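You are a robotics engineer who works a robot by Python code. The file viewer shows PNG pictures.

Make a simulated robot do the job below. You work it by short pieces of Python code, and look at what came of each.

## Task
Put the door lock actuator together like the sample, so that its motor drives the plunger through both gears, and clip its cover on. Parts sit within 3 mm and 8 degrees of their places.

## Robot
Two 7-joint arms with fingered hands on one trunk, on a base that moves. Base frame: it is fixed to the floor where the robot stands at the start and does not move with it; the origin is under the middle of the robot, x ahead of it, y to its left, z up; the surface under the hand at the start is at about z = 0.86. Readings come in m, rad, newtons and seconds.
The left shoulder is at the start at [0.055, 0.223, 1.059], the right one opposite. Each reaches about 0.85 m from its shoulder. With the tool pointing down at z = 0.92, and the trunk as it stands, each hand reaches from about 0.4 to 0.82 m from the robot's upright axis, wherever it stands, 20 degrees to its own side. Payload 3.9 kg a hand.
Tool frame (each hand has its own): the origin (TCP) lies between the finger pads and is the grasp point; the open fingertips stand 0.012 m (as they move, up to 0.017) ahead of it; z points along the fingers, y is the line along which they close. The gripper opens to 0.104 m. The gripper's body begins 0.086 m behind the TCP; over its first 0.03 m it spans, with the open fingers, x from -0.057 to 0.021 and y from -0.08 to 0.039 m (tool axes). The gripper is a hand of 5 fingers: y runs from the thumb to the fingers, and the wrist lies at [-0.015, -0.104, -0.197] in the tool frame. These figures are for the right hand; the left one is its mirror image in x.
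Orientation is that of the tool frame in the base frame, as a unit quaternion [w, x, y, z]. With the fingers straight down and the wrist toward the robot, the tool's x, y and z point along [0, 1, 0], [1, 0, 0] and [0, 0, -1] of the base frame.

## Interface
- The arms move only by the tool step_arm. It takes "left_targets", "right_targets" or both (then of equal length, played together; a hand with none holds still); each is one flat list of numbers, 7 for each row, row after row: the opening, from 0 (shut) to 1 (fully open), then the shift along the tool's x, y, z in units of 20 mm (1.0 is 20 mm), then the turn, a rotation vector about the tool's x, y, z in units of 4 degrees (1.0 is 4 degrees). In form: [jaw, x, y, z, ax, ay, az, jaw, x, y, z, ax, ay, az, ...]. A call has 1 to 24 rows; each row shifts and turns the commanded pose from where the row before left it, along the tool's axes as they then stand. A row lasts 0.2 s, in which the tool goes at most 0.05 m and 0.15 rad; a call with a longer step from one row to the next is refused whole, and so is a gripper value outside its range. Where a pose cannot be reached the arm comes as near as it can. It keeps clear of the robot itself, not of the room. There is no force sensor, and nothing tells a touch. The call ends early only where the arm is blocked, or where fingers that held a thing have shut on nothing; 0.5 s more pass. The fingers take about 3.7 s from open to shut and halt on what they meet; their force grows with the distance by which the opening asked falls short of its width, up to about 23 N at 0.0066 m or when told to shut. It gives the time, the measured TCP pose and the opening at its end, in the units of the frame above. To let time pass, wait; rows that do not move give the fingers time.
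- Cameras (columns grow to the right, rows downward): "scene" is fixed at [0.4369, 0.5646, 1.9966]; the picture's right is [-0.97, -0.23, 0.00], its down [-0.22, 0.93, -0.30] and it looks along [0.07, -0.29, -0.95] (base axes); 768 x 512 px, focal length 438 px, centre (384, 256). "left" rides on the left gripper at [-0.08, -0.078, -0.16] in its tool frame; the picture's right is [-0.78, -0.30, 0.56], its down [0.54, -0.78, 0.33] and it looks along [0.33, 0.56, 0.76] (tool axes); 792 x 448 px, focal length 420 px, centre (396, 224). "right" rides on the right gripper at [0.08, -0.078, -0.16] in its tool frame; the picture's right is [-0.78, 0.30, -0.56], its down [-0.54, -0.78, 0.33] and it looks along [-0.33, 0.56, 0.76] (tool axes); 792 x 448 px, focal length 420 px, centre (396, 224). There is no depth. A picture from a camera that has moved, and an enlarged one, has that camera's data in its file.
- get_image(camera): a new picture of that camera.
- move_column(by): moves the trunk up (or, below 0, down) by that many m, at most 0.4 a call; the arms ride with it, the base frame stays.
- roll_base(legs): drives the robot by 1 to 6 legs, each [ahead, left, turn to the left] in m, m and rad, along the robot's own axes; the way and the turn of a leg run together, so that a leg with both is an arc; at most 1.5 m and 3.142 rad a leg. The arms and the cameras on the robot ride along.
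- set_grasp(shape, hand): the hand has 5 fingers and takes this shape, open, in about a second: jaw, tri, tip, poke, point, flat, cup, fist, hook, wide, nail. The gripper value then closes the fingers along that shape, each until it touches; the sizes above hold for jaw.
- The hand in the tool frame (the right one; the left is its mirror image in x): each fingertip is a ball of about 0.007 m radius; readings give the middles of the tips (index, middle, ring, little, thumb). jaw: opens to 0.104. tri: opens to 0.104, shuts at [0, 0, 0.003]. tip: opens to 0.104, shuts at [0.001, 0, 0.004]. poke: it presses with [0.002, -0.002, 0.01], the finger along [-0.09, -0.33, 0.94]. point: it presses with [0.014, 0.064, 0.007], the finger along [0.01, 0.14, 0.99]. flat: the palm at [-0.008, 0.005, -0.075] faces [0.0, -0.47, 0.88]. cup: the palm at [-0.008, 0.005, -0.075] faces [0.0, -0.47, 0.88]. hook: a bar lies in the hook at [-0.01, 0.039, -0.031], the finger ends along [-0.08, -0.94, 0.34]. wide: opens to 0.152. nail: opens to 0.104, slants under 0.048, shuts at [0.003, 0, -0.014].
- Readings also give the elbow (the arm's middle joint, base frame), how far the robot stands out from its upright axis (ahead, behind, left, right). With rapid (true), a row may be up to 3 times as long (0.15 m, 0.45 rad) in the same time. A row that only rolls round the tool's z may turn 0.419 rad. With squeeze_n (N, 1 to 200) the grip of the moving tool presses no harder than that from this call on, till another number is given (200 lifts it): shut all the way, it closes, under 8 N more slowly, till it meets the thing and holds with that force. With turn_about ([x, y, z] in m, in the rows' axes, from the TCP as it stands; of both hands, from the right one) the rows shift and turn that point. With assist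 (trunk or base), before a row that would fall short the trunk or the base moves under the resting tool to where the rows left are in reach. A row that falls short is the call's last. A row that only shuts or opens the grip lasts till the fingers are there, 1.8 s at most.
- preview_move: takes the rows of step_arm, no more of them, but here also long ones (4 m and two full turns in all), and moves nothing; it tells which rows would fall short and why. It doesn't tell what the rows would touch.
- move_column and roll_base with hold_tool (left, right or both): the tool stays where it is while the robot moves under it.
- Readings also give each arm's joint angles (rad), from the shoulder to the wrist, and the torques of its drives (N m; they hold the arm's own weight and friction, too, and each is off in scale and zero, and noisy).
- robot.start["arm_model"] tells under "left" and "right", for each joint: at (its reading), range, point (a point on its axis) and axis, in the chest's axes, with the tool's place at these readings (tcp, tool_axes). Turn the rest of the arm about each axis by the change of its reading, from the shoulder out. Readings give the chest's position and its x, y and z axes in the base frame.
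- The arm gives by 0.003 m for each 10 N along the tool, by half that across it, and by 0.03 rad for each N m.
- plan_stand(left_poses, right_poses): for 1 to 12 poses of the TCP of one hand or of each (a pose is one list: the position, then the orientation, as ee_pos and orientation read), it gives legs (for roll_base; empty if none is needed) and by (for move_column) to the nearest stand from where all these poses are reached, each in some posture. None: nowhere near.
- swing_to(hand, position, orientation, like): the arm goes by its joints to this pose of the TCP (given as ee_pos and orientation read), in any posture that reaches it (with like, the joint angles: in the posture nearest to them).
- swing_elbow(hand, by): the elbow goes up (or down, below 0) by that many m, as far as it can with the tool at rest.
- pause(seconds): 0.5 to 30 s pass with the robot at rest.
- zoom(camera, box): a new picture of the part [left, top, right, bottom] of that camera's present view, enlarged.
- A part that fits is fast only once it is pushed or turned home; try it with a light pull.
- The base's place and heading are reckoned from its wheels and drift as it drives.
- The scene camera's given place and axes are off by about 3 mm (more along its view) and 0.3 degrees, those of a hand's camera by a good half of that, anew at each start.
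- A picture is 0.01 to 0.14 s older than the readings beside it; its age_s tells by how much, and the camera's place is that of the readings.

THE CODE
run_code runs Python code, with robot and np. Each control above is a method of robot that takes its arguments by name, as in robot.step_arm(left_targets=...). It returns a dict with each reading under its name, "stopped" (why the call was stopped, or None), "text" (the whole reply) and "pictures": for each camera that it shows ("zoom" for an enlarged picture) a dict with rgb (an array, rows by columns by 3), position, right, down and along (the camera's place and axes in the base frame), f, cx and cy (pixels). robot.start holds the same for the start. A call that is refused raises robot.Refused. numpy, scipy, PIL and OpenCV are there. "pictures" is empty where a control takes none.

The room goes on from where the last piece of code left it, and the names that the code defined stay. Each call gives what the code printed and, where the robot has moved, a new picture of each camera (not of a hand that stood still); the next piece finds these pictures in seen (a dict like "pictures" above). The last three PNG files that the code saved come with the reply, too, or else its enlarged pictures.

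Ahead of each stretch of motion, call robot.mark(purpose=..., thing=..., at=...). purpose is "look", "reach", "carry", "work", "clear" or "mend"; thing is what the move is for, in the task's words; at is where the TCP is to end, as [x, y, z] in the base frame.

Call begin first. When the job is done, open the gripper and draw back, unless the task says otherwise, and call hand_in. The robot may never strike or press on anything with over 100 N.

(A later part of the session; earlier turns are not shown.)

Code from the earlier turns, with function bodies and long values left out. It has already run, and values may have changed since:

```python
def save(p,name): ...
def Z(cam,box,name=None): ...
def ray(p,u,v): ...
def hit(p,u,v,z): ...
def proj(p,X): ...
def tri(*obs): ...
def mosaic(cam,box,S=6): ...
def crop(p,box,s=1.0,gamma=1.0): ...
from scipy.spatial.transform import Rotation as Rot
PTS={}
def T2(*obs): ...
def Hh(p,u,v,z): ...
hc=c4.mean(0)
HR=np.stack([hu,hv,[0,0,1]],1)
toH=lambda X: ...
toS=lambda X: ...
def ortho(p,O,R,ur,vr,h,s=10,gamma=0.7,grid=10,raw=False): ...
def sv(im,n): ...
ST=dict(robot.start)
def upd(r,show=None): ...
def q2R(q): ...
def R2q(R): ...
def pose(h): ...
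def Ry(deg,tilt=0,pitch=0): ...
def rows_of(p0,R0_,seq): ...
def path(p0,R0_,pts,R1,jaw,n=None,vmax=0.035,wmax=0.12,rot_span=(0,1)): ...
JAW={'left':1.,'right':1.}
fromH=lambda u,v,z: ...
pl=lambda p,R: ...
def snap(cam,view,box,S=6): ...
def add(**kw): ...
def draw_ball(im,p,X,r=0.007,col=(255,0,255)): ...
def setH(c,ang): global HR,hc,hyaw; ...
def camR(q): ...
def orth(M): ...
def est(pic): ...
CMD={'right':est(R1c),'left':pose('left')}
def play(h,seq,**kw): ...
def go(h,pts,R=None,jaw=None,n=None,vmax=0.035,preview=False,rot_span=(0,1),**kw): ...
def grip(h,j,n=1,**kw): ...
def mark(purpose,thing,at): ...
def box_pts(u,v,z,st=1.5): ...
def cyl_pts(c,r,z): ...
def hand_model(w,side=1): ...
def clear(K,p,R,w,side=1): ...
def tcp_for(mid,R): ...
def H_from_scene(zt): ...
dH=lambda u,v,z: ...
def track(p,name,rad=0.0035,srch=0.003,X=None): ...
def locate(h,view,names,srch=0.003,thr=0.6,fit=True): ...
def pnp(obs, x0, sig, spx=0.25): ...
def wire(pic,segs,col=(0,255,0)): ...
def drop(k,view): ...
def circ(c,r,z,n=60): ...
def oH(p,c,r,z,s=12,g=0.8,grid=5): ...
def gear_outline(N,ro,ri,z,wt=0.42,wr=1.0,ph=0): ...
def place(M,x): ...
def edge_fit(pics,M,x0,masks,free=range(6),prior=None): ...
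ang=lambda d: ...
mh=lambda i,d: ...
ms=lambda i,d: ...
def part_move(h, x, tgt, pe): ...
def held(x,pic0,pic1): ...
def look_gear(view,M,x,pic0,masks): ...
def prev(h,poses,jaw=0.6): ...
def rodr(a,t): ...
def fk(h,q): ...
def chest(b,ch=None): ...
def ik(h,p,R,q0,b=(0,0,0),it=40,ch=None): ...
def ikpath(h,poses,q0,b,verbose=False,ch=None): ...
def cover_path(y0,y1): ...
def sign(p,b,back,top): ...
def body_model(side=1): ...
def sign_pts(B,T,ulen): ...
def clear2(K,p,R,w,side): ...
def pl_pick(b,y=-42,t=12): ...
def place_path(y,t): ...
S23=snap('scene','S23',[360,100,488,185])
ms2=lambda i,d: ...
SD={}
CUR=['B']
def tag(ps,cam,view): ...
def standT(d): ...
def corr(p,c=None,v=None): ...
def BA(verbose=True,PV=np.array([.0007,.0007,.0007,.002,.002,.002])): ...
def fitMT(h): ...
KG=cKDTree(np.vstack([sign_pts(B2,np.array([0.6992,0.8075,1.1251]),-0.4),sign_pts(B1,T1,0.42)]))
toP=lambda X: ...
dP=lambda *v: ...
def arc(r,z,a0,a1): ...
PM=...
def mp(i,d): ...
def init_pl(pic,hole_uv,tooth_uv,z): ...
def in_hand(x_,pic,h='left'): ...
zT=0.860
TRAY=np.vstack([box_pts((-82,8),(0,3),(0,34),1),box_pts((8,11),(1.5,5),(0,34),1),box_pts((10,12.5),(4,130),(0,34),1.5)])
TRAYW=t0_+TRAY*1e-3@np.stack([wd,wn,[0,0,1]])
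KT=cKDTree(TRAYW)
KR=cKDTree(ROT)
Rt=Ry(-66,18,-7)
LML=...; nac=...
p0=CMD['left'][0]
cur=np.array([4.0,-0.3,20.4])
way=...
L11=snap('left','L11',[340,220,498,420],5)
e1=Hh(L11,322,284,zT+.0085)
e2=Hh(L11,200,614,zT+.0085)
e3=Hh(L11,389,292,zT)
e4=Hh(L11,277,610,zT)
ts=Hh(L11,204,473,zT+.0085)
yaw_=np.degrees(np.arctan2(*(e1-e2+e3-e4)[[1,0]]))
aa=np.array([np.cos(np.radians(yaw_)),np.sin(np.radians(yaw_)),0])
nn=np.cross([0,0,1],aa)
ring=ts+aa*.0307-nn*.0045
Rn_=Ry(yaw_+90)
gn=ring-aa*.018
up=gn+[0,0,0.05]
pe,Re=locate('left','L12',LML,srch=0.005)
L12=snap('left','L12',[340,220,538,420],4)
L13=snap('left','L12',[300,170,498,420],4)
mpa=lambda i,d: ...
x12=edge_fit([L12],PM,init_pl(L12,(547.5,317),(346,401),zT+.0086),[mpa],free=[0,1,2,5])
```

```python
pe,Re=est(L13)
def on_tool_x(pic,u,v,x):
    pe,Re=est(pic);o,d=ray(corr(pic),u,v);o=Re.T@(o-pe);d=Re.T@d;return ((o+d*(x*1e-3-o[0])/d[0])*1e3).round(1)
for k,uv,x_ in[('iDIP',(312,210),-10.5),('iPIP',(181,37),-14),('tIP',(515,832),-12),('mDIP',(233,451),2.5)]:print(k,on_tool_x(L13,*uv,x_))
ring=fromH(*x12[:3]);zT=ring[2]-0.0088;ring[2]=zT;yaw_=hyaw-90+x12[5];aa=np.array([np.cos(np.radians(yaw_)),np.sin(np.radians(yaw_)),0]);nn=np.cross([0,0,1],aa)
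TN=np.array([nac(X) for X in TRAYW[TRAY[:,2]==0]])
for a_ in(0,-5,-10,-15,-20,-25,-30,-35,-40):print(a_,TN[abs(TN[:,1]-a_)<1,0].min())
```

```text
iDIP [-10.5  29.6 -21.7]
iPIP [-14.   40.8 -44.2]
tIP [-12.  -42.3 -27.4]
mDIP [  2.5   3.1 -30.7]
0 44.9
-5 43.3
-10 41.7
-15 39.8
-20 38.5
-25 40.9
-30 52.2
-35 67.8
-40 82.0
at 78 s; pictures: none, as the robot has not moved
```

```python
def nail_model(w=19.4):
    d=(w-19.4)/2
    ch=[[(-3.3,17.4+d,-14.1,7),(-3.5,29.6+d*.95,-21.7,8.5),(-5.5,40.8+d*.6,-44.2,10),(-6,28,-72,11)],[(-2.1,-17.6-d,-14.7,8),(-2.5,-42-d*.9,-27.4,11),(-3,-40,-58,16)]]
    a=np.vstack([np.linspace(a,b,10) for c_ in ch for a,b in zip(c_[:-1],c_[1:])])*1e-3
    return np.vstack([a,hand_model(30,-1)[30:120],body_model(-1)])
def clear3(K,p,R,w=19.4):
    M=nail_model(w);d,i=K.query(p+M[:,:3]@R.T);return round(float((d-M[:,3]).min())*1e3,1)
N3=lambda n_,a_,z:ring+(nn*n_+aa*a_+np.array([0,0,z]))*1e-3
itn=np.array([-0.0033,0.0174,-0.0141]);CMD['left']=(pe,CMD['left'][1])
Ra=Ry(-70);pa=N3(13.5,-12.5,9.3)-Ra@itn
seq=path(*CMD['left'],[pa+[0,0,.035],pa],Ra,0.19,11,rot_span=(0,0.62),wmax=.14)
for s in(0.1,.3,.55,.8,.95,1):
    R_=Ry(-70+19*s);seq.append((N3(13.5-17*s,-12.5-2*s,9.3)-R_@itn,R_,0.19))
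cl=[(clear3(KT,p_,R_),clear3(KR,p_,R_),clear3(KG,p_,R_)) for p_,R_,_ in seq];print(cl)
print([nac(p_+R_@[-.0021,-.0176,-.0147]) for p_,R_,_ in seq[10:]])
print(robot.preview_move(left_targets=rows_of(*CMD['left'],seq))['text'],np.abs(np.array(rows_of(*CMD['left'],seq)).reshape(-1,7)[:,6]).max()*np.radians(4))
```

```text
[(28.3, 61.7, 64.3), (25.5, 64.2, 62.5), (21.4, 67.8, 59.2), (16.8, 70.3, 54.1), (12.8, 67.3, 45.5), (8.7, 61.9, 36.3), (2.6, 59.2, 30.5), (-1.8, 59.2, 27.6), (-4.7, 57.4, 25.4), (-5.3, 56.3, 24.0), (-5.3, 55.9, 23.5), (-3.5, 55.5, 25.4), (0.6, 54.8, 29.2), (6.5, 54.1, 33.6), (11.5, 53.4, 38.8), (14.6, 52.9, 39.9), (15.2, 52.7, 40.2)]
[array([-13.1, -35.3,   9.9]), array([-15.5, -34.6,   9.9]), array([-20.3, -33.2,   9.9]), array([-26.1, -31.2,   9.9]), array([-31.7, -29.2,   9.9]), array([-35. , -27.9,   9.9]), array([-36. , -27.4,   9.9])]
every row is in reach
left fingertips at the last pose, as now bent (base frame): [[0.575, 0.69, 0.87], [0.571, 0.714, 0.903], [0.582, 0.726, 0.911], [0.59, 0.734, 0.918], [0.554, 0.717, 0.871]] 0.14521652961809972
at 78 s; pictures: scene
```

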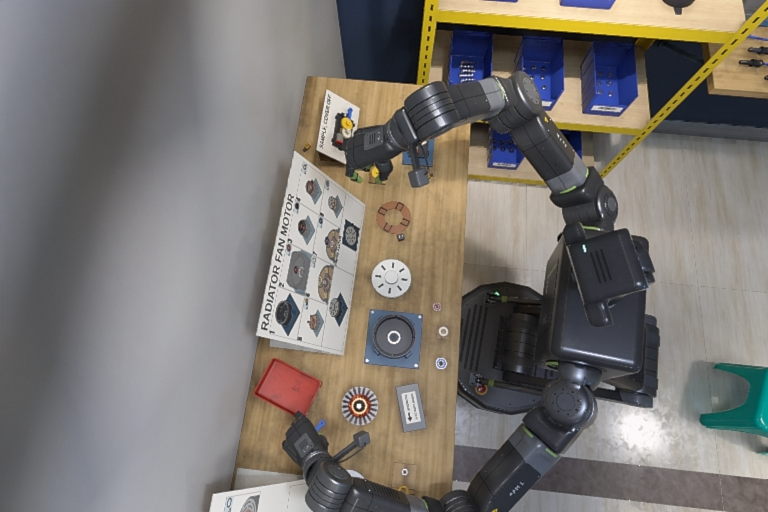

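```python
for a_,n_ in((-12.5,13.5),(0,16),(-8,14.5)):
  for y in(-60,-70,-80):
    o=[]
    for t in(10,20,30):
        R_=Ry(y,t);p_=N3(n_,a_,9.5)-R_@itn;o.append((t,clear3(KT,p_,R_),clear3(KR,p_-nn*.017,R_),clear3(KG,p_,R_)))
    print(a_,y,o,nac(p_+R_@[-.0021,-.0176,-.0147]))
```

```text
-12.5 -60 [(10, -1.7, 39.8, 50.9), (20, -0.1, 29.1, 55.3), (30, 3.4, 18.6, 56.4)] [-16.8 -30.   10.6]
-12.5 -70 [(10, -5.9, 39.7, 40.8), (20, -1.9, 29.6, 50.6), (30, 2.6, 20.1, 51.1)] [-13.4 -35.   10.6]
-12.5 -80 [(10, -7.0, 40.2, 31.1), (20, -2.5, 31.3, 44.7), (30, 2.7, 23.2, 48.0)] [ -9.  -39.3  10.6]
0 -60 [(10, -6.9, 30.1, 62.2), (20, -1.5, 19.4, 67.4), (30, 3.6, 8.6, 68.5)] [-14.3 -17.5  10.6]
0 -70 [(10, -7.0, 29.8, 52.4), (20, -1.9, 19.3, 62.3), (30, 3.5, 9.0, 62.9)] [-10.9 -22.5  10.6]
0 -80 [(10, -7.0, 29.9, 42.2), (20, -2.0, 20.4, 56.0), (30, 3.7, 11.6, 59.7)] [ -6.5 -26.8  10.6]
-8 -60 [(10, -4.8, 36.2, 54.9), (20, -1.3, 25.5, 59.7), (30, 3.0, 14.8, 60.8)] [-15.8 -25.5  10.6]
-8 -70 [(10, -7.0, 36.0, 45.0), (20, -2.3, 25.8, 54.8), (30, 2.8, 16.0, 55.4)] [-12.4 -30.5  10.6]
-8 -80 [(10, -7.0, 36.4, 35.0), (20, -2.4, 27.3, 48.7), (30, 3.0, 19.1, 52.2)] [ -8.  -34.8  10.6]
at 78 s; pictures: none, as the robot has not moved
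```

```python
Ra=Ry(0,4);pa=N3(14,-29,9.3)-Ra@itn
seq=path(*CMD['left'],[pa+[0,0,.035],pa],Ra,0.19,10,rot_span=(0,0.62))
for s in(0.1,.3,.55,.8,.95,1):
    R_=Ry(0-29*s*s,4);seq.append((N3(14-20*s,-29+2*s,9.3)-R_@itn,R_,0.19))
cl=[(clear3(KT,p_,R_),clear3(KR,p_,R_),clear3(KG,p_,R_)) for p_,R_,_ in seq];print(cl)
print([nac(p_+R_@[-.0021,-.0176,-.0147]) for p_,R_,_ in seq[9:]])
t_=robot.preview_move(left_targets=rows_of(*CMD['left'],seq))['text'];rz=np.linalg.norm(np.array(rows_of(*CMD['left'],seq)).reshape(-1,7)[:,4:],axis=1).max()*np.radians(4);print(t_,rz)
if rz>0.149:
    seq=seq[:10]
    for s,r_ in zip((0.08,.25,.45,.65,.82,.95,1),(0,.05,.2,.45,.7,.9,1)):
        R_=Ry(0-29*r_,4);seq.append((N3(14-20*s,-29+2*s,9.3)-R_@itn,R_,0.19))
    cl=[(clear3(KT,p_,R_),clear3(KR,p_,R_),clear3(KG,p_,R_)) for p_,R_,_ in seq];print(cl[9:])
if np.min(cl)>=3 and t_.startswith('every'):
    mark('mend','plunger',seq[-1][0]);play('left',seq)
    pe,Re=locate('left','L14',LML,srch=0.005);print([nac(pe+Re@np.array(ST['left_fingertips'][i])) for i in(0,4)])
    L14=snap('left','L14',[330,230,462,376],6);save(crop(L14,[0,0,792,876],1,0.6),'a.png')
```

```text
[(28.0, 59.8, 64.0), (24.4, 56.6, 62.5), (19.2, 51.7, 60.1), (13.5, 45.9, 57.2), (9.7, 39.6, 53.9), (9.2, 34.5, 51.2), (6.8, 33.3, 50.5), (5.1, 32.2, 50.2), (4.2, 31.7, 50.2), (3.9, 31.6, 50.2), (4.6, 31.5, 49.1), (5.8, 33.0, 47.4), (7.1, 38.9, 45.6), (8.9, 48.5, 44.0), (11.1, 56.3, 42.7), (12.1, 59.2, 42.1)]
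[array([-16.5, -11.8,  10. ]), array([-18.6, -11.8,  10. ]), array([-23.3, -12.6,  10. ]), array([-29.8, -15.6,  10. ]), array([-36.4, -20.8,  10. ]), array([-40. , -25.1,  10. ]), array([-41. , -26.7,  10. ])]
every row is in reach
left fingertips at the last pose, as now bent (base frame): [[0.579, 0.702, 0.87], [0.566, 0.721, 0.903], [0.571, 0.736, 0.912], [0.575, 0.745, 0.92], [0.55, 0.72, 0.871]] 0.17082410053894503
[(3.9, 31.6, 50.2), (4.5, 31.3, 49.3), (5.7, 32.1, 47.7), (6.7, 35.9, 46.3), (7.4, 43.0, 45.1), (9.0, 50.2, 43.8), (11.1, 56.2, 42.7), (12.1, 59.2, 42.1)]
t 82.1 left [0.5661 0.7156 0.8552] yaw -29.33 z-axis [ 0.0329  0.0586 -0.9977] w 0.0194 
 tips [[-0.0033, 0.0174, -0.0141], [0.0085, -0.0045, -0.0469], [0.0254, -0.0067, -0.0551], [0.0355, -0.0079, -0.0622], [-0.0021, -0.0176, -0.0147]] 
 q [1.061, 1.162, -0.642, 1.51, 1.44, -1.21, -0.349] tau [11.98, 6.78, 7.12, 1.25, 0.07, 0.56, -0.15]
 reading-aim mm [ 0.2  6.5 -0.8] deg [-0.13  0.08 -0.33]
[('tr1', 0.5, (-1.08, -1.08)), ('tr2', 0.94, (-1.17, -1.08)), ('tr3', 0.89, (-1.67, -0.83)), ('tr4', 0.95, (-1.75, -0.83))]
H [ 0.499  -0.1456  0.8767] 7.204977833175477
mount [-0.0793 -0.0775 -0.1601]
est [0.5659 0.7103 0.8566] H [-840.7582  173.7609  -20.1301] est-aim [-0.   1.2  0.6] est-reading [-0.2 -5.3  1.4] rot [-0.02  0.   -0.36]
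tips H [array([-827. ,  185.2,   -6.3]), array([-848.7,  157.8,   -5.6])]
[array([ -6.6, -27.9,   9.9]), array([-41.7, -27.9,  10.6])]
at 82 s; pictures: scene, left, a.png
```

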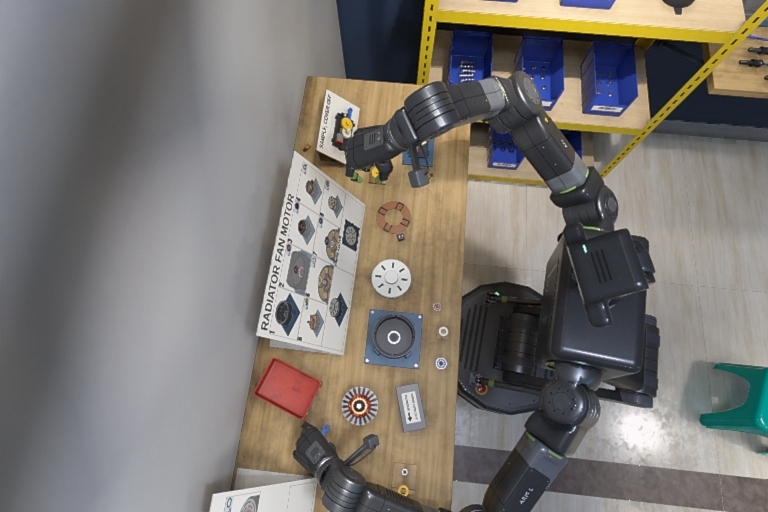

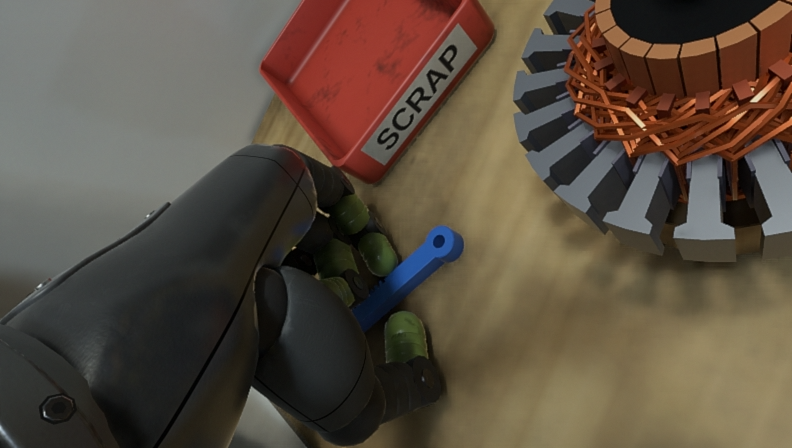

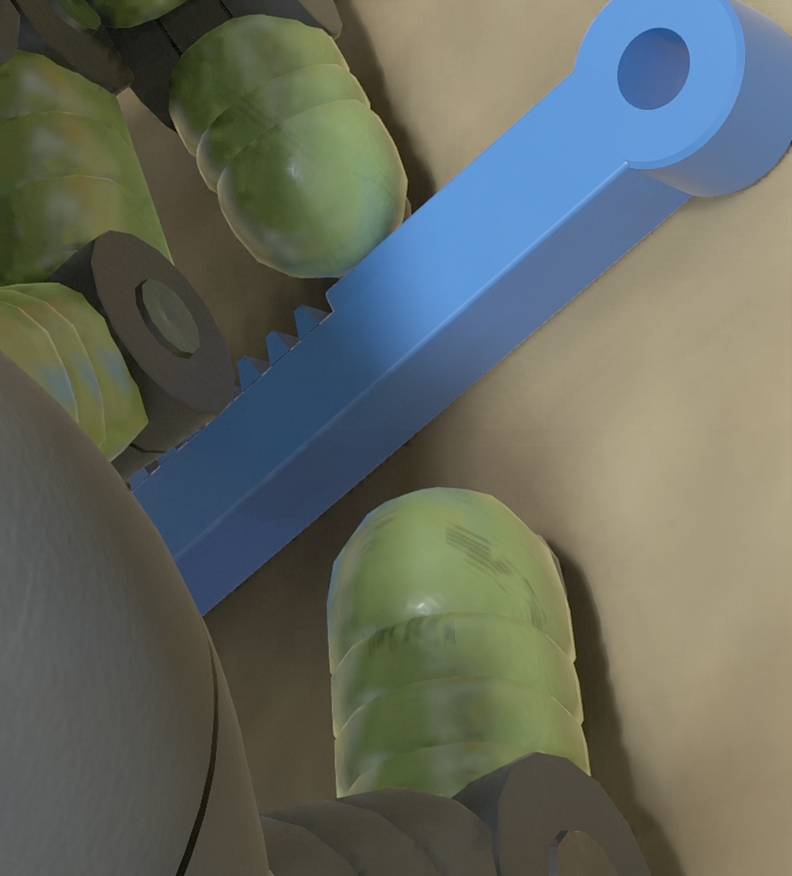

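```python
mpb=lambda i,d:[np.ones(len(d),bool),(ang(d)>200)|(ang(d)>100)&(ang(d)<150),(ang(d)>270)&(ang(d)<310),d[:,0]>-40,d[:,0]>-45,(d[:,0]<-9)&(d[:,0]>-45)][i]
x14=edge_fit([L14],PM,init_pl(L14,(653,68),(326,292),zT+.0088),[mpb],free=[0,1,2,5]);print(fromH(*x14[:3]),zT)
x14=edge_fit([L14],PM,init_pl(L14,(653,68),(326,292),zT+.0088),[mpb],free=[0,1,5])
ring=fromH(*x14[:3]);ring[2]=zT;yaw_=hyaw-90+x14[5];aa=np.array([np.cos(np.radians(yaw_)),np.sin(np.radians(yaw_)),0]);nn=np.cross([0,0,1],aa)
print(yaw_+90,[nac(pe+Re@np.array(ST['left_fingertips'][i])) for i in(0,4)])
CMD['left']=(pe,CMD['left'][1]);Rg=Ry(yaw_+90+0.4,4);midn=np.array([-.0027,0,-.0144])
pgn=lambda z:N3(0,-15.5,z)-Rg@midn
print(clear3(KT,pgn(6),Rg),clear3(KR,pgn(6),Rg))
if clear3(KT,pgn(6),Rg)>1.5:
    mark('reach','plunger',pgn(6))
    play('left',path(*CMD['left'],[N3(-1,-22,12)-Rg@midn,pgn(12)],Rg,.19,3)+[(pgn(z),Rg,.19) for z in(10,7.5,6)])
    pe,Re=locate('left','L15',LML,srch=0.005);print([nac(pe+Re@np.array(ST['left_fingertips'][i])) for i in(0,4)])
    L15=snap('left','L15',[330,230,462,376],6);save(crop(L15,[0,0,792,876],1,0.6),'a.png')
```

```text
fit [-810.11  161.21   -6.96    0.      0.    -29.14] 0.63
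[0.5573 0.6783 0.8697] 0.8604945919237493
fit [-810.1   161.53   -7.41    0.      0.    -29.12] 0.63
-21.910274183155153 [array([ 12.5, -26.2,   9.9]), array([-22.1, -31.9,  10.6])]
5.0 41.5
t 84.0 left [0.5641 0.6999 0.8536] yaw -22.11 z-axis [ 0.0247  0.06   -0.9979] w 0.0195 
 tips [[-0.0033, 0.0174, -0.0141], [0.0085, -0.0045, -0.0469], [0.0254, -0.0067, -0.0551], [0.0355, -0.0079, -0.0622], [-0.0021, -0.0176, -0.0147]] 
 q [1.042, 1.169, -0.658, 1.6, 1.328, -1.183, -0.127] tau [9.83, 6.31, 6.32, 0.49, -0.1, 0.47, -0.17]
 reading-aim mm [-0.7  3.7  1.3] deg [-0.27  0.09 -0.6 ]
[('tr1', 0.51, (0.08, -0.17)), ('tr2', 0.96, (0.08, -0.17)), ('tr3', 0.94, (-0.5, -0.5)), ('tr4', 0.95, (-0.5, -0.58)), ('shaft', 0.9, (0.33, -0.42))]
H [ 0.499  -0.1456  0.8767] 7.206584119714222
mount [-0.0792 -0.0775 -0.16  ]
est [0.5647 0.6961 0.8534] H [-826.7842  170.7085  -23.2978] est-aim [-0.1 -0.1  1.1] est-reading [ 0.6 -3.8 -0.2] rot [-0.22  0.09 -0.62]
tips H [array([-814.6,  183.8,   -9.4]), array([-832.7,  153.9,   -8.8])]
[array([ 17.3, -14.8,   6.8]), array([-17.7, -16.1,   7.4])]
at 84 s; pictures: scene, left, a.png
```

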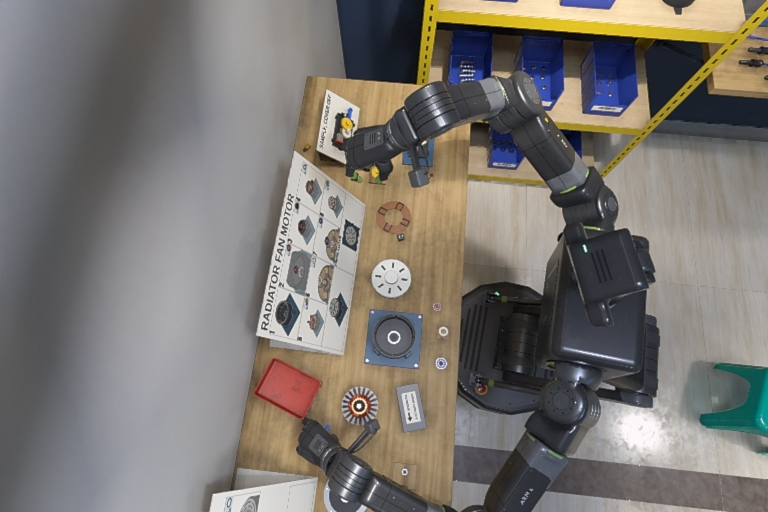

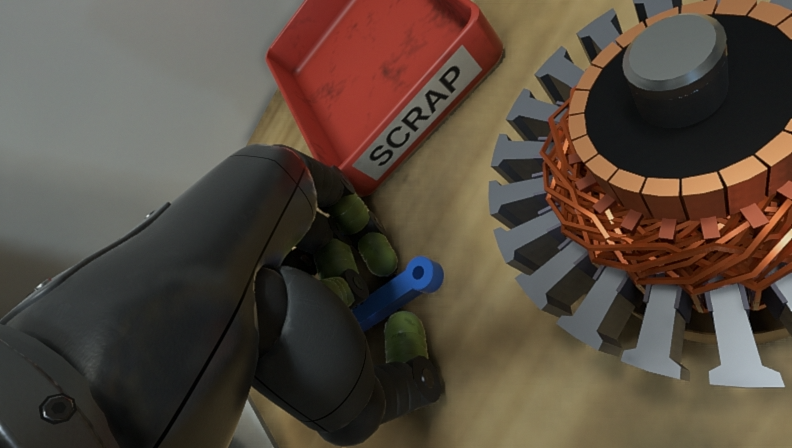

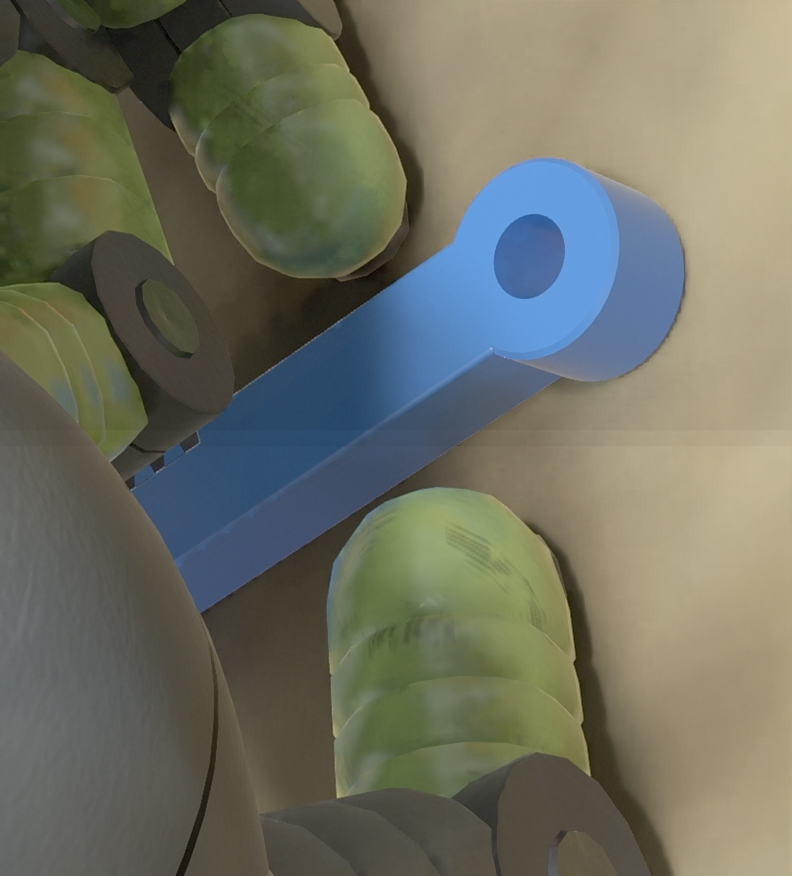

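```python
p0=CMD['left'][0]-[0,0,0.0005]
play('left',[(p0,Rg,.19),(p0,Rg,0),(p0,Rg,0)],squeeze_n=5)
L16=snap('left','L16',[330,230,462,376],6)
mark('carry','plunger',fromH(65,-11,-13))
play('left',[(p0+[0,0,z],Rg,0) for z in(.002,.006,.011,.014)])
pe,Re=locate('left','L17',LML,srch=0.005)
L17=snap('left','L17',[330,230,462,376],6)
sv(np.hstack([crop(pp,[110,60,710,660],1,0.6)['rgb'] for pp in(L16,L17)]),'a.png')
```

```text
t 85.9 left [0.5659 0.699  0.8527] yaw -21.96 z-axis [ 0.0296  0.0562 -0.998 ] w 0.007 
 tips [[-0.0034, 0.0088, -0.0136], [0.0093, -0.0037, -0.054], [0.0241, -0.0065, -0.0613], [0.0351, -0.0078, -0.0676], [-0.0031, -0.011, -0.0159]] 
 q [1.04, 1.168, -0.658, 1.6, 1.328, -1.178, -0.126] tau [8.86, 7.1, 5.4, 0.16, -0.12, -0.18, -0.29]
 reading-aim mm [1.1 2.8 0.9] deg [-0.49 -0.2  -0.45]
t 87.6 left [0.5642 0.7005 0.8645] yaw -21.95 z-axis [ 0.0246  0.06   -0.9979] w 0.0059 
 tips [[-0.0034, 0.0088, -0.0136], [0.0092, -0.0036, -0.0566], [0.0248, -0.0046, -0.0645], [0.0374, -0.0059, -0.0697], [-0.0031, -0.0117, -0.0148]] 
 q [1.068, 1.168, -0.651, 1.602, 1.333, -1.215, -0.124] tau [12.02, 6.39, 7.48, 0.84, -0.07, 0.61, -0.13]
 reading-aim mm [-0.6  4.3 -1.3] deg [-0.27  0.08 -0.44]
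[('tr1', 0.52, (2.08, -0.75)), ('tr2', 0.96, (2.17, -0.75)), ('tr3', 0.93, (1.67, -1.08)), ('tr4', 0.94, (1.75, -1.17)), ('shaft', 0.91, (0.83, -1.75))]
H [ 0.4991 -0.1455  0.8767] 7.20638038616859
mount [-0.0791 -0.0773 -0.1601]
est [0.5641 0.696  0.8651] H [-826.7474  170.      -11.5637] est-aim [-0.7 -0.2 -0.7] est-reading [-0.1 -4.5  0.6] rot [-0.25  0.12 -0.54]
tips H [array([-818.7,  175.6,    1.8]), array([-828.9,  157.8,    3. ])]
at 88 s; pictures: scene, left, a.png
```

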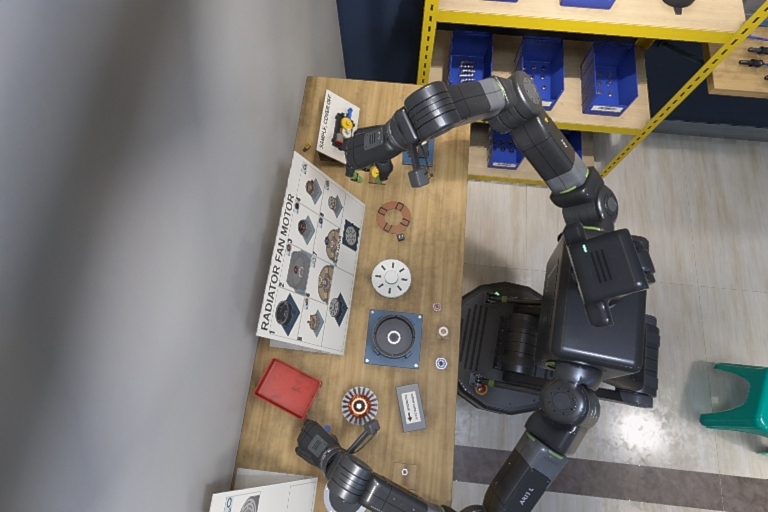

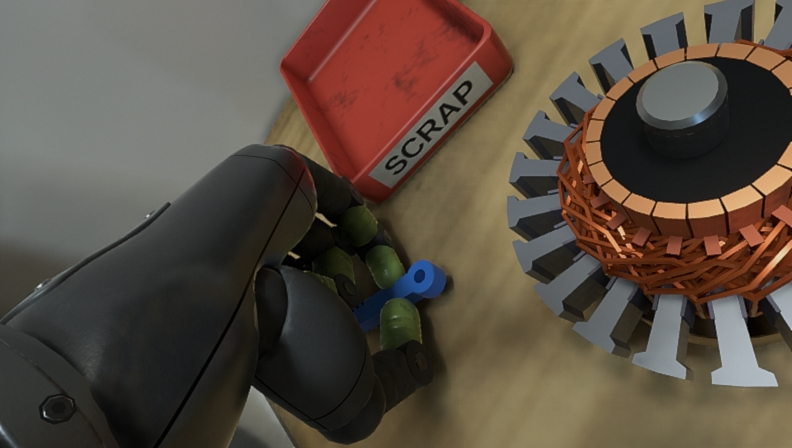

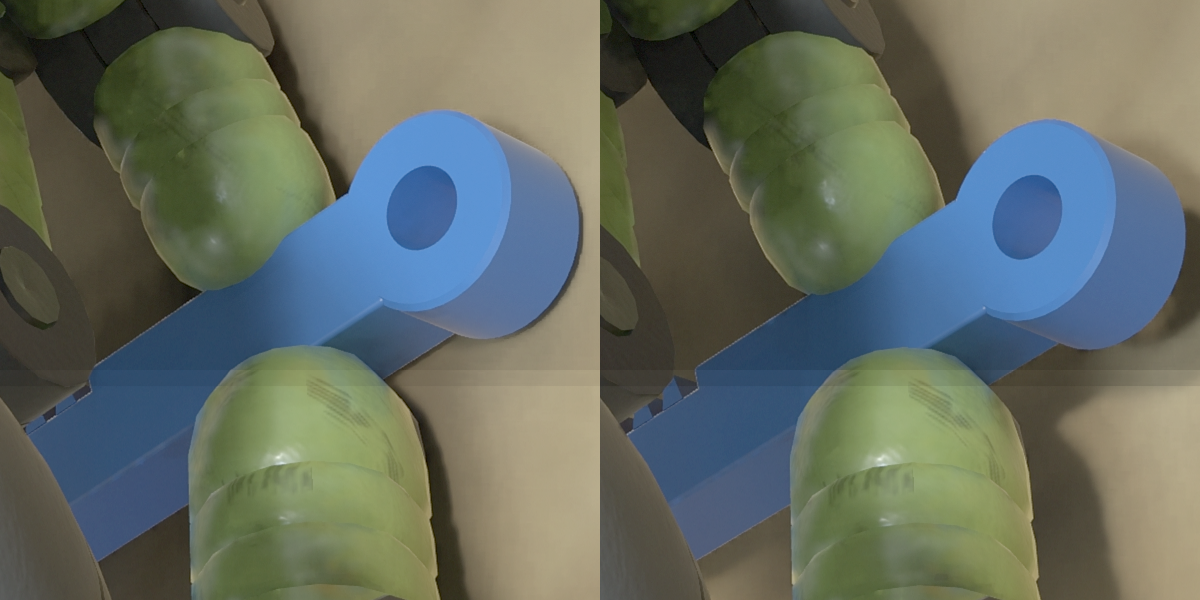

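```python
mpn=lambda i,d:[np.ones(len(d),bool),np.ones(len(d),bool),(ang(d)<30)|(ang(d)>270),(d[:,0]>-10)|((d[:,0]<-21)&(d[:,0]>-31)),(d[:,0]>-11)|((d[:,0]<-25)&(d[:,0]>-35)),((d[:,0]<-9)&(d[:,0]>-14))|((d[:,0]<-35)&(d[:,0]>-42))][i]
def tips_rel(x_,pic):
    R_=HR@Rot.from_rotvec(np.radians(x_[3:])).as_matrix();pe,Re=est(pic);print('tips on part',[(R_.T@(pe+Re@np.array(ST['left_fingertips'][i])-fromH(*x_[:3]))*1e3).round(1) for i in(0,4)])
x17=edge_fit([L17],PM,init_pl(L17,(537,277),(206,432),zT+.0088+.0115),[mpn]);in_hand(x17,L17);tips_rel(x17,L17)
p0=CMD['left'][0]
go('left',[p0+[-0.006,0,0.014]],n=8)
L18=snap('left','L18',[330,230,462,376],6)
x18=edge_fit([L18],PM,held(x17,L17,L18),[mpn]);in_hand(x18,L18)
sv(np.hstack([crop(pp,[110,60,710,660],1,0.6)['rgb'] for pp in(L17,L18)]),'a.png')
im=crop(L18,[110,60,710,660],1.5,0.6);wire(im,place(PM,x18));save(im,'b.png')
```

```text
fit [-810.91  159.06    4.88   -4.84    1.04  -30.99] 0.634
in hand: grip point [  0.89  -1.24 -16.32] axis [-0.997 -0.03  -0.07 ] side [-0.036  0.996  0.083]
tips on part [array([-15.2,  10.4,  -2.1]), array([-14.8, -10.2,  -2.7])]
t 89.4 left [0.5591 0.7005 0.8798] yaw -21.95 z-axis [ 0.0246  0.06   -0.9979] w 0.0059 
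 tips [[-0.0034, 0.0088, -0.0136], [0.0092, -0.0036, -0.0566], [0.0248, -0.0046, -0.0645], [0.0374, -0.0059, -0.0697], [-0.0031, -0.0117, -0.0148]] 
 q [1.086, 1.18, -0.639, 1.621, 1.344, -1.246, -0.112] tau [11.83, 7.2, 7.41, 1.01, -0.01, 0.6, -0.15]
 reading-aim mm [ 0.3  4.3 -0. ] deg [-0.27  0.08 -0.44]
fit [-811.72  154.47   18.6    -4.66    0.87  -30.91] 0.644
in hand: grip point [  1.17  -0.93 -15.63] axis [-0.997 -0.029 -0.071] side [-0.035  0.996  0.08 ]
at 89 s; pictures: scene, left, a.png, b.png
```

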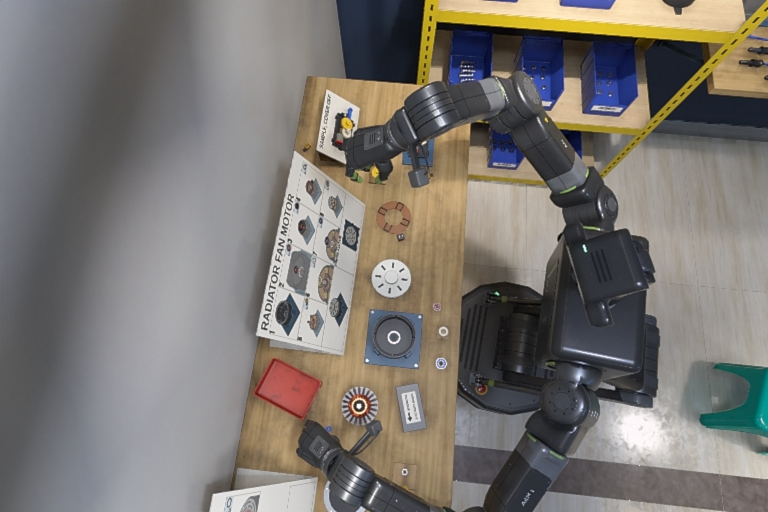

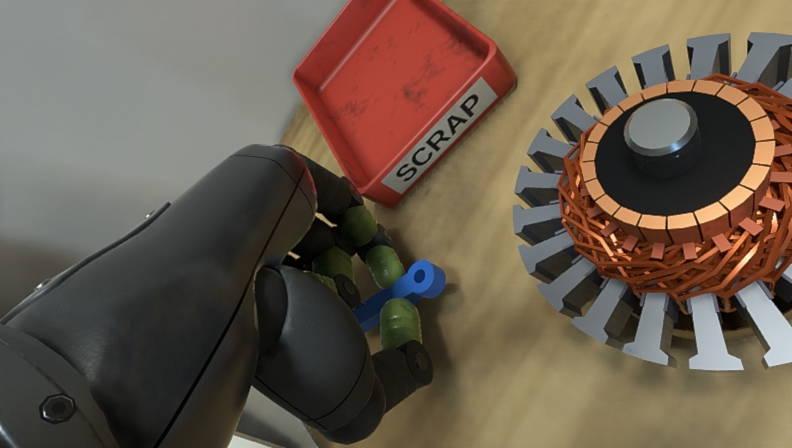

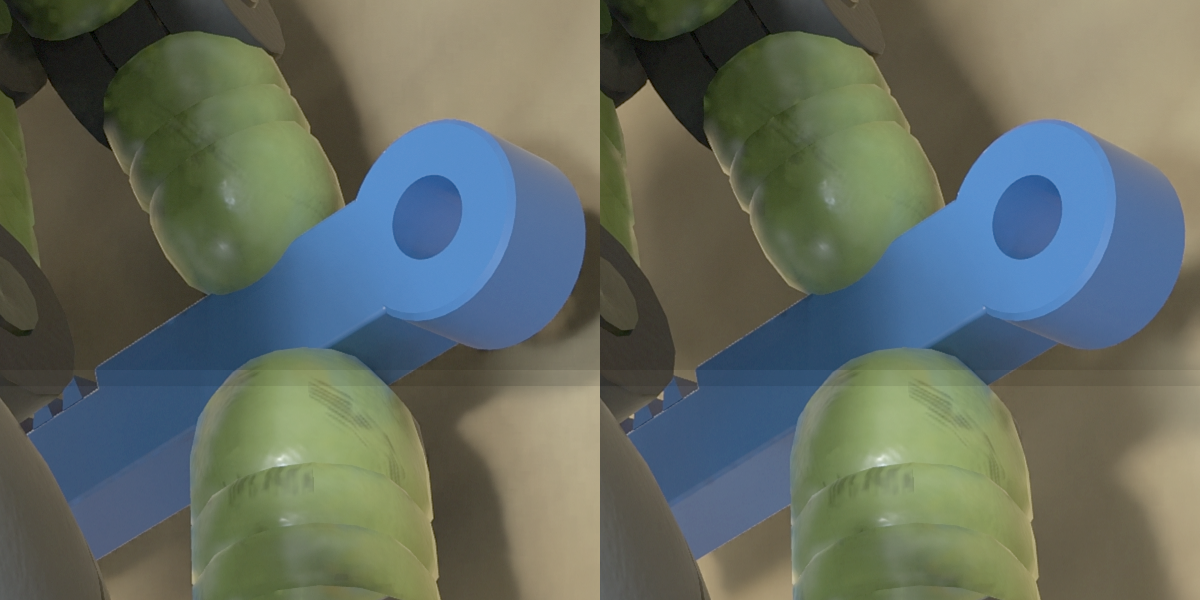

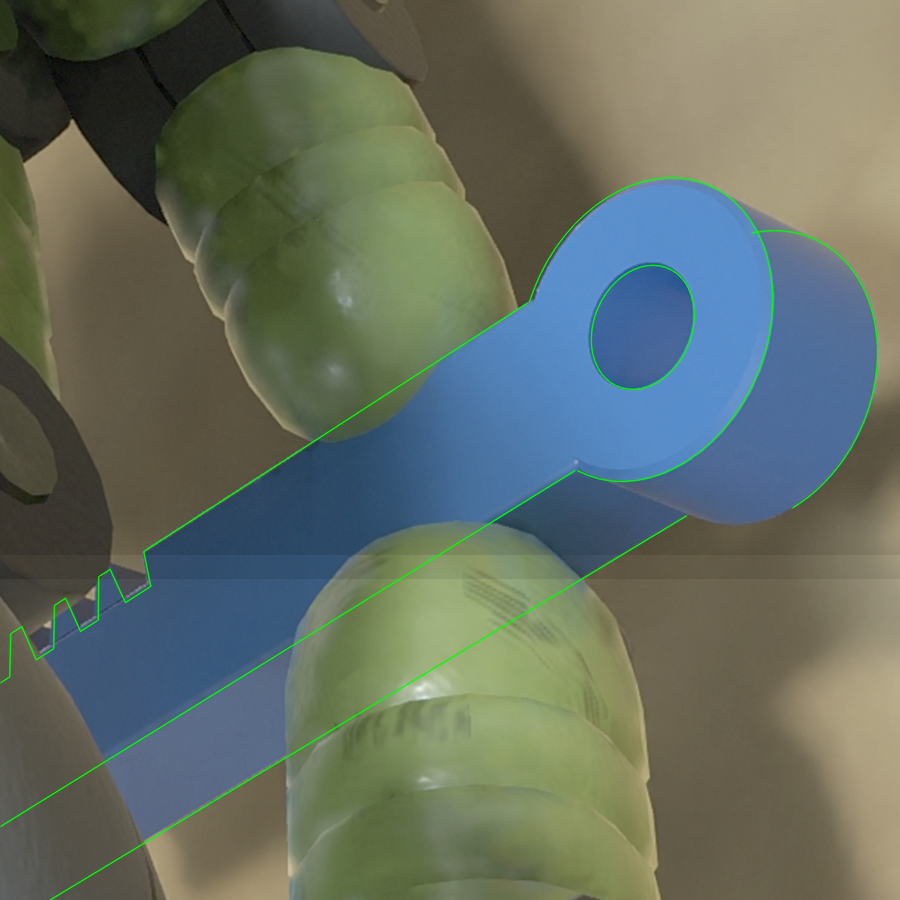

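```python
qL=np.array(ST['left_joint angles'])
def place_path(y): return [([.52,.1,.97],Ry(-30,4)),([.5,-.1,.95],Ry(-10,4)),(fromH(64,-10,25),Ry(y,4,-4.7)),(fromH(64,-10,-13),Ry(y,4,-4.7))]
def yel_path(y): return [(PTS['Y']+[0,0,.06],Ry(y)),(PTS['Y'],Ry(y)),(fromH(23,0,65),Ry(y)),(fromH(23,0,22),Ry(y))]
for bx,by in[(.02,-.03),(.05,-.03),(0.02,-.06),(.05,-.06),(.07,-.05)]:
    for th in(-14,-8,-3):
        b=(bx,by,th)
        print(b,ikpath('left',place_path(9),qL,b)[0],[float(ikpath('left',yel_path(y),qL,b)[0]) for y in(7,-30)],ikpath('left',[([.45,.1,1.03],Ry(0))]+cover_path(23.5,-172.75)[1:],qL,b)[0])
p0=CMD['left'][0];carry=np.array([0.475,0.575,0.975])
seq=go('left',[p0+[-0.01,0,0.085],carry],Ry(-22,4),n=11,preview=True)
print([(clear3(KT,p_,R_,6),clear3(KR,p_,R_,6),clear3(KG,p_,R_,6)) for p_,R_,_ in seq])
```

```text
(0.02, -0.03, -14) 0.19 [0.11, 0.3] 0.08
(0.02, -0.03, -8) 0.21 [0.14, 0.32] 0.09
(0.02, -0.03, -3) 0.16 [0.16, 0.34] 0.01
(0.05, -0.03, -14) 0.2 [0.09, 0.28] 0.07
(0.05, -0.03, -8) 0.21 [0.11, 0.3] 0.12
(0.05, -0.03, -3) 0.14 [0.13, 0.32] 0.12
(0.02, -0.06, -14) 0.18 [0.12, 0.3] 0.08
(0.02, -0.06, -8) 0.2 [0.15, 0.32] 0.12
(0.02, -0.06, -3) 0.22 [0.17, 0.34] 0.06
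(0.05, -0.06, -14) 0.19 [0.1, 0.28] 0.06
(0.05, -0.06, -8) 0.21 [0.12, 0.3] 0.11
(0.05, -0.06, -3) 0.22 [0.14, 0.32] 0.14
(0.07, -0.05, -14) 0.14 [0.09, 0.27] 0.02
(0.07, -0.05, -8) 0.21 [0.11, 0.29] 0.08
(0.07, -0.05, -3) 0.18 [0.13, 0.3] 0.14
11 every row is in reach
left fingertips at the last pose, as now bent (base frame): [[0.481, 0.571, 0.989], [0.474, 0.585, 1.032], [0.478, 0.6, 1.04], [0.482, 0.611, 1.046], [0.462, 0.58, 0.99]]
[(29.8, 44.7, 57.4), (38.0, 45.9, 60.4), (51.1, 45.9, 67.8), (68.6, 44.9, 82.8), (85.7, 46.3, 105.0), (100.0, 35.8, 125.2), (111.0, 26.9, 118.6), (119.3, 29.6, 115.7), (126.9, 36.0, 115.8), (131.9, 43.2, 117.1), (133.8, 46.2, 117.8)]
at 89 s; pictures: scene
```

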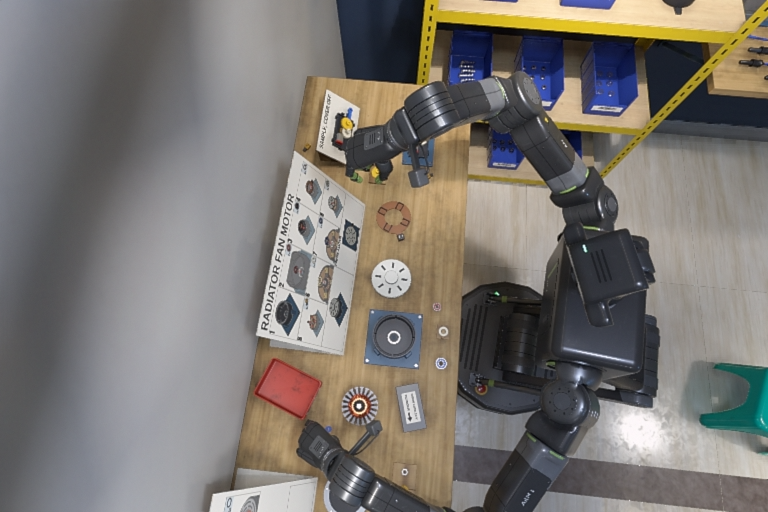

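```python
mark('carry','plunger',fromH(64,-10,-13))
play('left',seq)
def still_held():
    g=robot.get_image(camera='left')['pictures']['left']['rgb'].astype(int)[262:298,408:446];return ((g[...,2]-g[...,0])>40).mean()
print(still_held())
if still_held()>0.6:
    upd(robot.roll_base(legs=[[0.055,-0.335,-0.105]]),'left');print(ST['robot x, y, heading'],still_held());CUR[0]='C'
```

```text
t 91.9 left [0.4753 0.5786 0.975 ] yaw -21.95 z-axis [ 0.0235  0.0617 -0.9978] w 0.0059 
 tips [[-0.0034, 0.0088, -0.0136], [0.0092, -0.0036, -0.0566], [0.0248, -0.0046, -0.0645], [0.0374, -0.0059, -0.0697], [-0.0031, -0.0117, -0.0148]] 
 q [1.297, 1.155, -0.62, 2.077, 1.353, -1.567, 0.37] tau [10.43, 3.08, 6.12, -1.28, -0.35, 0.51, -0.15]
 reading-aim mm [0.3 3.6 0. ] deg [-0.17  0.15  0.05]
0.7631578947368421
t 94.3 left [0.541  0.1909 0.9738] yaw -28.5 z-axis [ 0.0307  0.0578 -0.9979] w 0.0059 
 tips [[-0.0034, 0.0088, -0.0136], [0.0092, -0.0036, -0.0566], [0.0248, -0.0046, -0.0645], [0.0374, -0.0059, -0.0697], [-0.0031, -0.0117, -0.0148]] 
 q [1.297, 1.155, -0.618, 2.073, 1.358, -1.567, 0.361] tau [10.36, 3.1, 6.33, -1.23, -0.31, 0.7, -0.19]
[0.0446, -0.0551, -0.105] 0.6469298245614035
at 94 s; pictures: scene, right, left
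```

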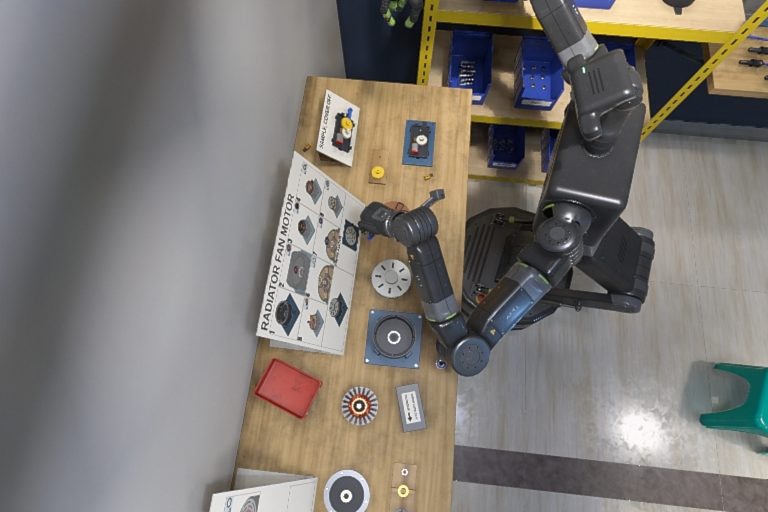

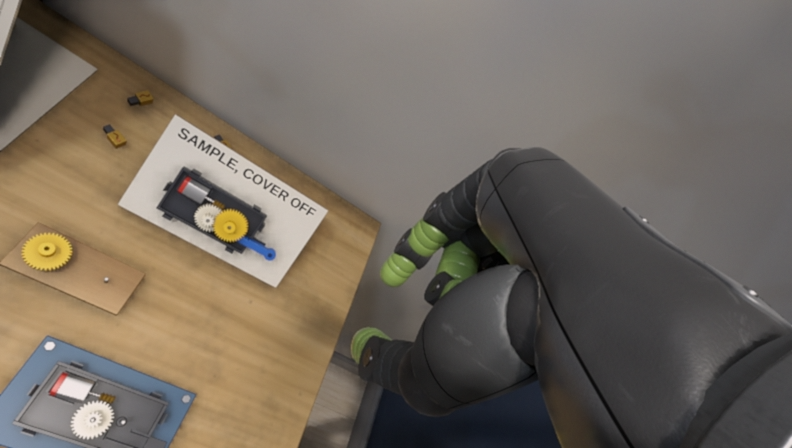

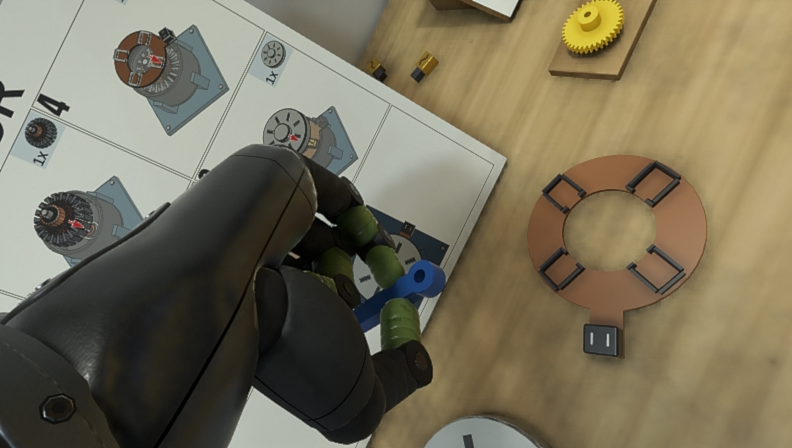

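```python
RL=['Y','sY','sW','sP','card1','card2','card3','card4','boltFL','boltFR']
g=robot.get_image(camera='right')['pictures']['right'];tag([g],'right','R25')
add(card1=(g,175,115),card2=(g,327,210),card3=(g,276,287),card4=(g,118,204),boltFL=(g,50,346));BA(False)
locate('right','R25',RL,srch=0.004);print(SD)
g=robot.get_image(camera='left')['pictures']['left'];tag([g],'left','L19')
L19=snap('left','L19',[480,0,678,370],4);save(L19,'a.png')
for k in('Y','t1','t2','card4'):print(k,proj(corr(L19),PTS[k]))
R25=snap('right','R25',[10,340,208,448],6)
sv(np.vstack([ortho(p_,hc,HR,(-20,80),(-30,15),-0.5,11,0.6,5) for p_ in(R25,S23)]),'b.png')
```

```text
H [ 0.4991 -0.1455  0.8767] 7.211570777029806
[('Y', 0.98, (-0.08, 0.08)), ('sY', 0.93, (-0.42, -0.75)), ('sW', 0.94, (-0.25, -0.5)), ('sP', 0.86, (-0.42, -0.67)), ('card1', 0.71, (0.5, -0.25)), ('card2', 0.94, (-0.08, -0.92)), ('card3', 0.93, (-0.33, -0.17)), ('card4', 0.8, (0.0, -0.17)), ('boltFL', 0.94, (-0.42, 0.17)), ('boltFR', 0.9, (-0.75, 0.17))]
H [ 0.4991 -0.1456  0.8766] 7.2070894666861705
mount [ 0.08   -0.0769 -0.1596]
est [ 0.5836 -0.2077  1.2298] H [ 72.2328  76.0122 353.1415] est-aim [  28.6 -112.7   -0.2] est-reading [ 0.3 -2.  -0.4] rot [-0.2  -0.05 -6.19]
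tips H [array([ 72.7,  94.7, 348.3]), array([ 71.6,  56.1, 350.1])]
{'B': array([-0.0006, -0.0044, -0.0002]), 'C': array([-0.0008, -0.0018,  0.0003])}
Y [443.5083  53.0476]
t1 [ 467.0648 1353.8337]
t2 [ 530.7627 1356.3024]
card4 [131.0957  65.2961]
at 94 s; pictures: a.png, b.png
```

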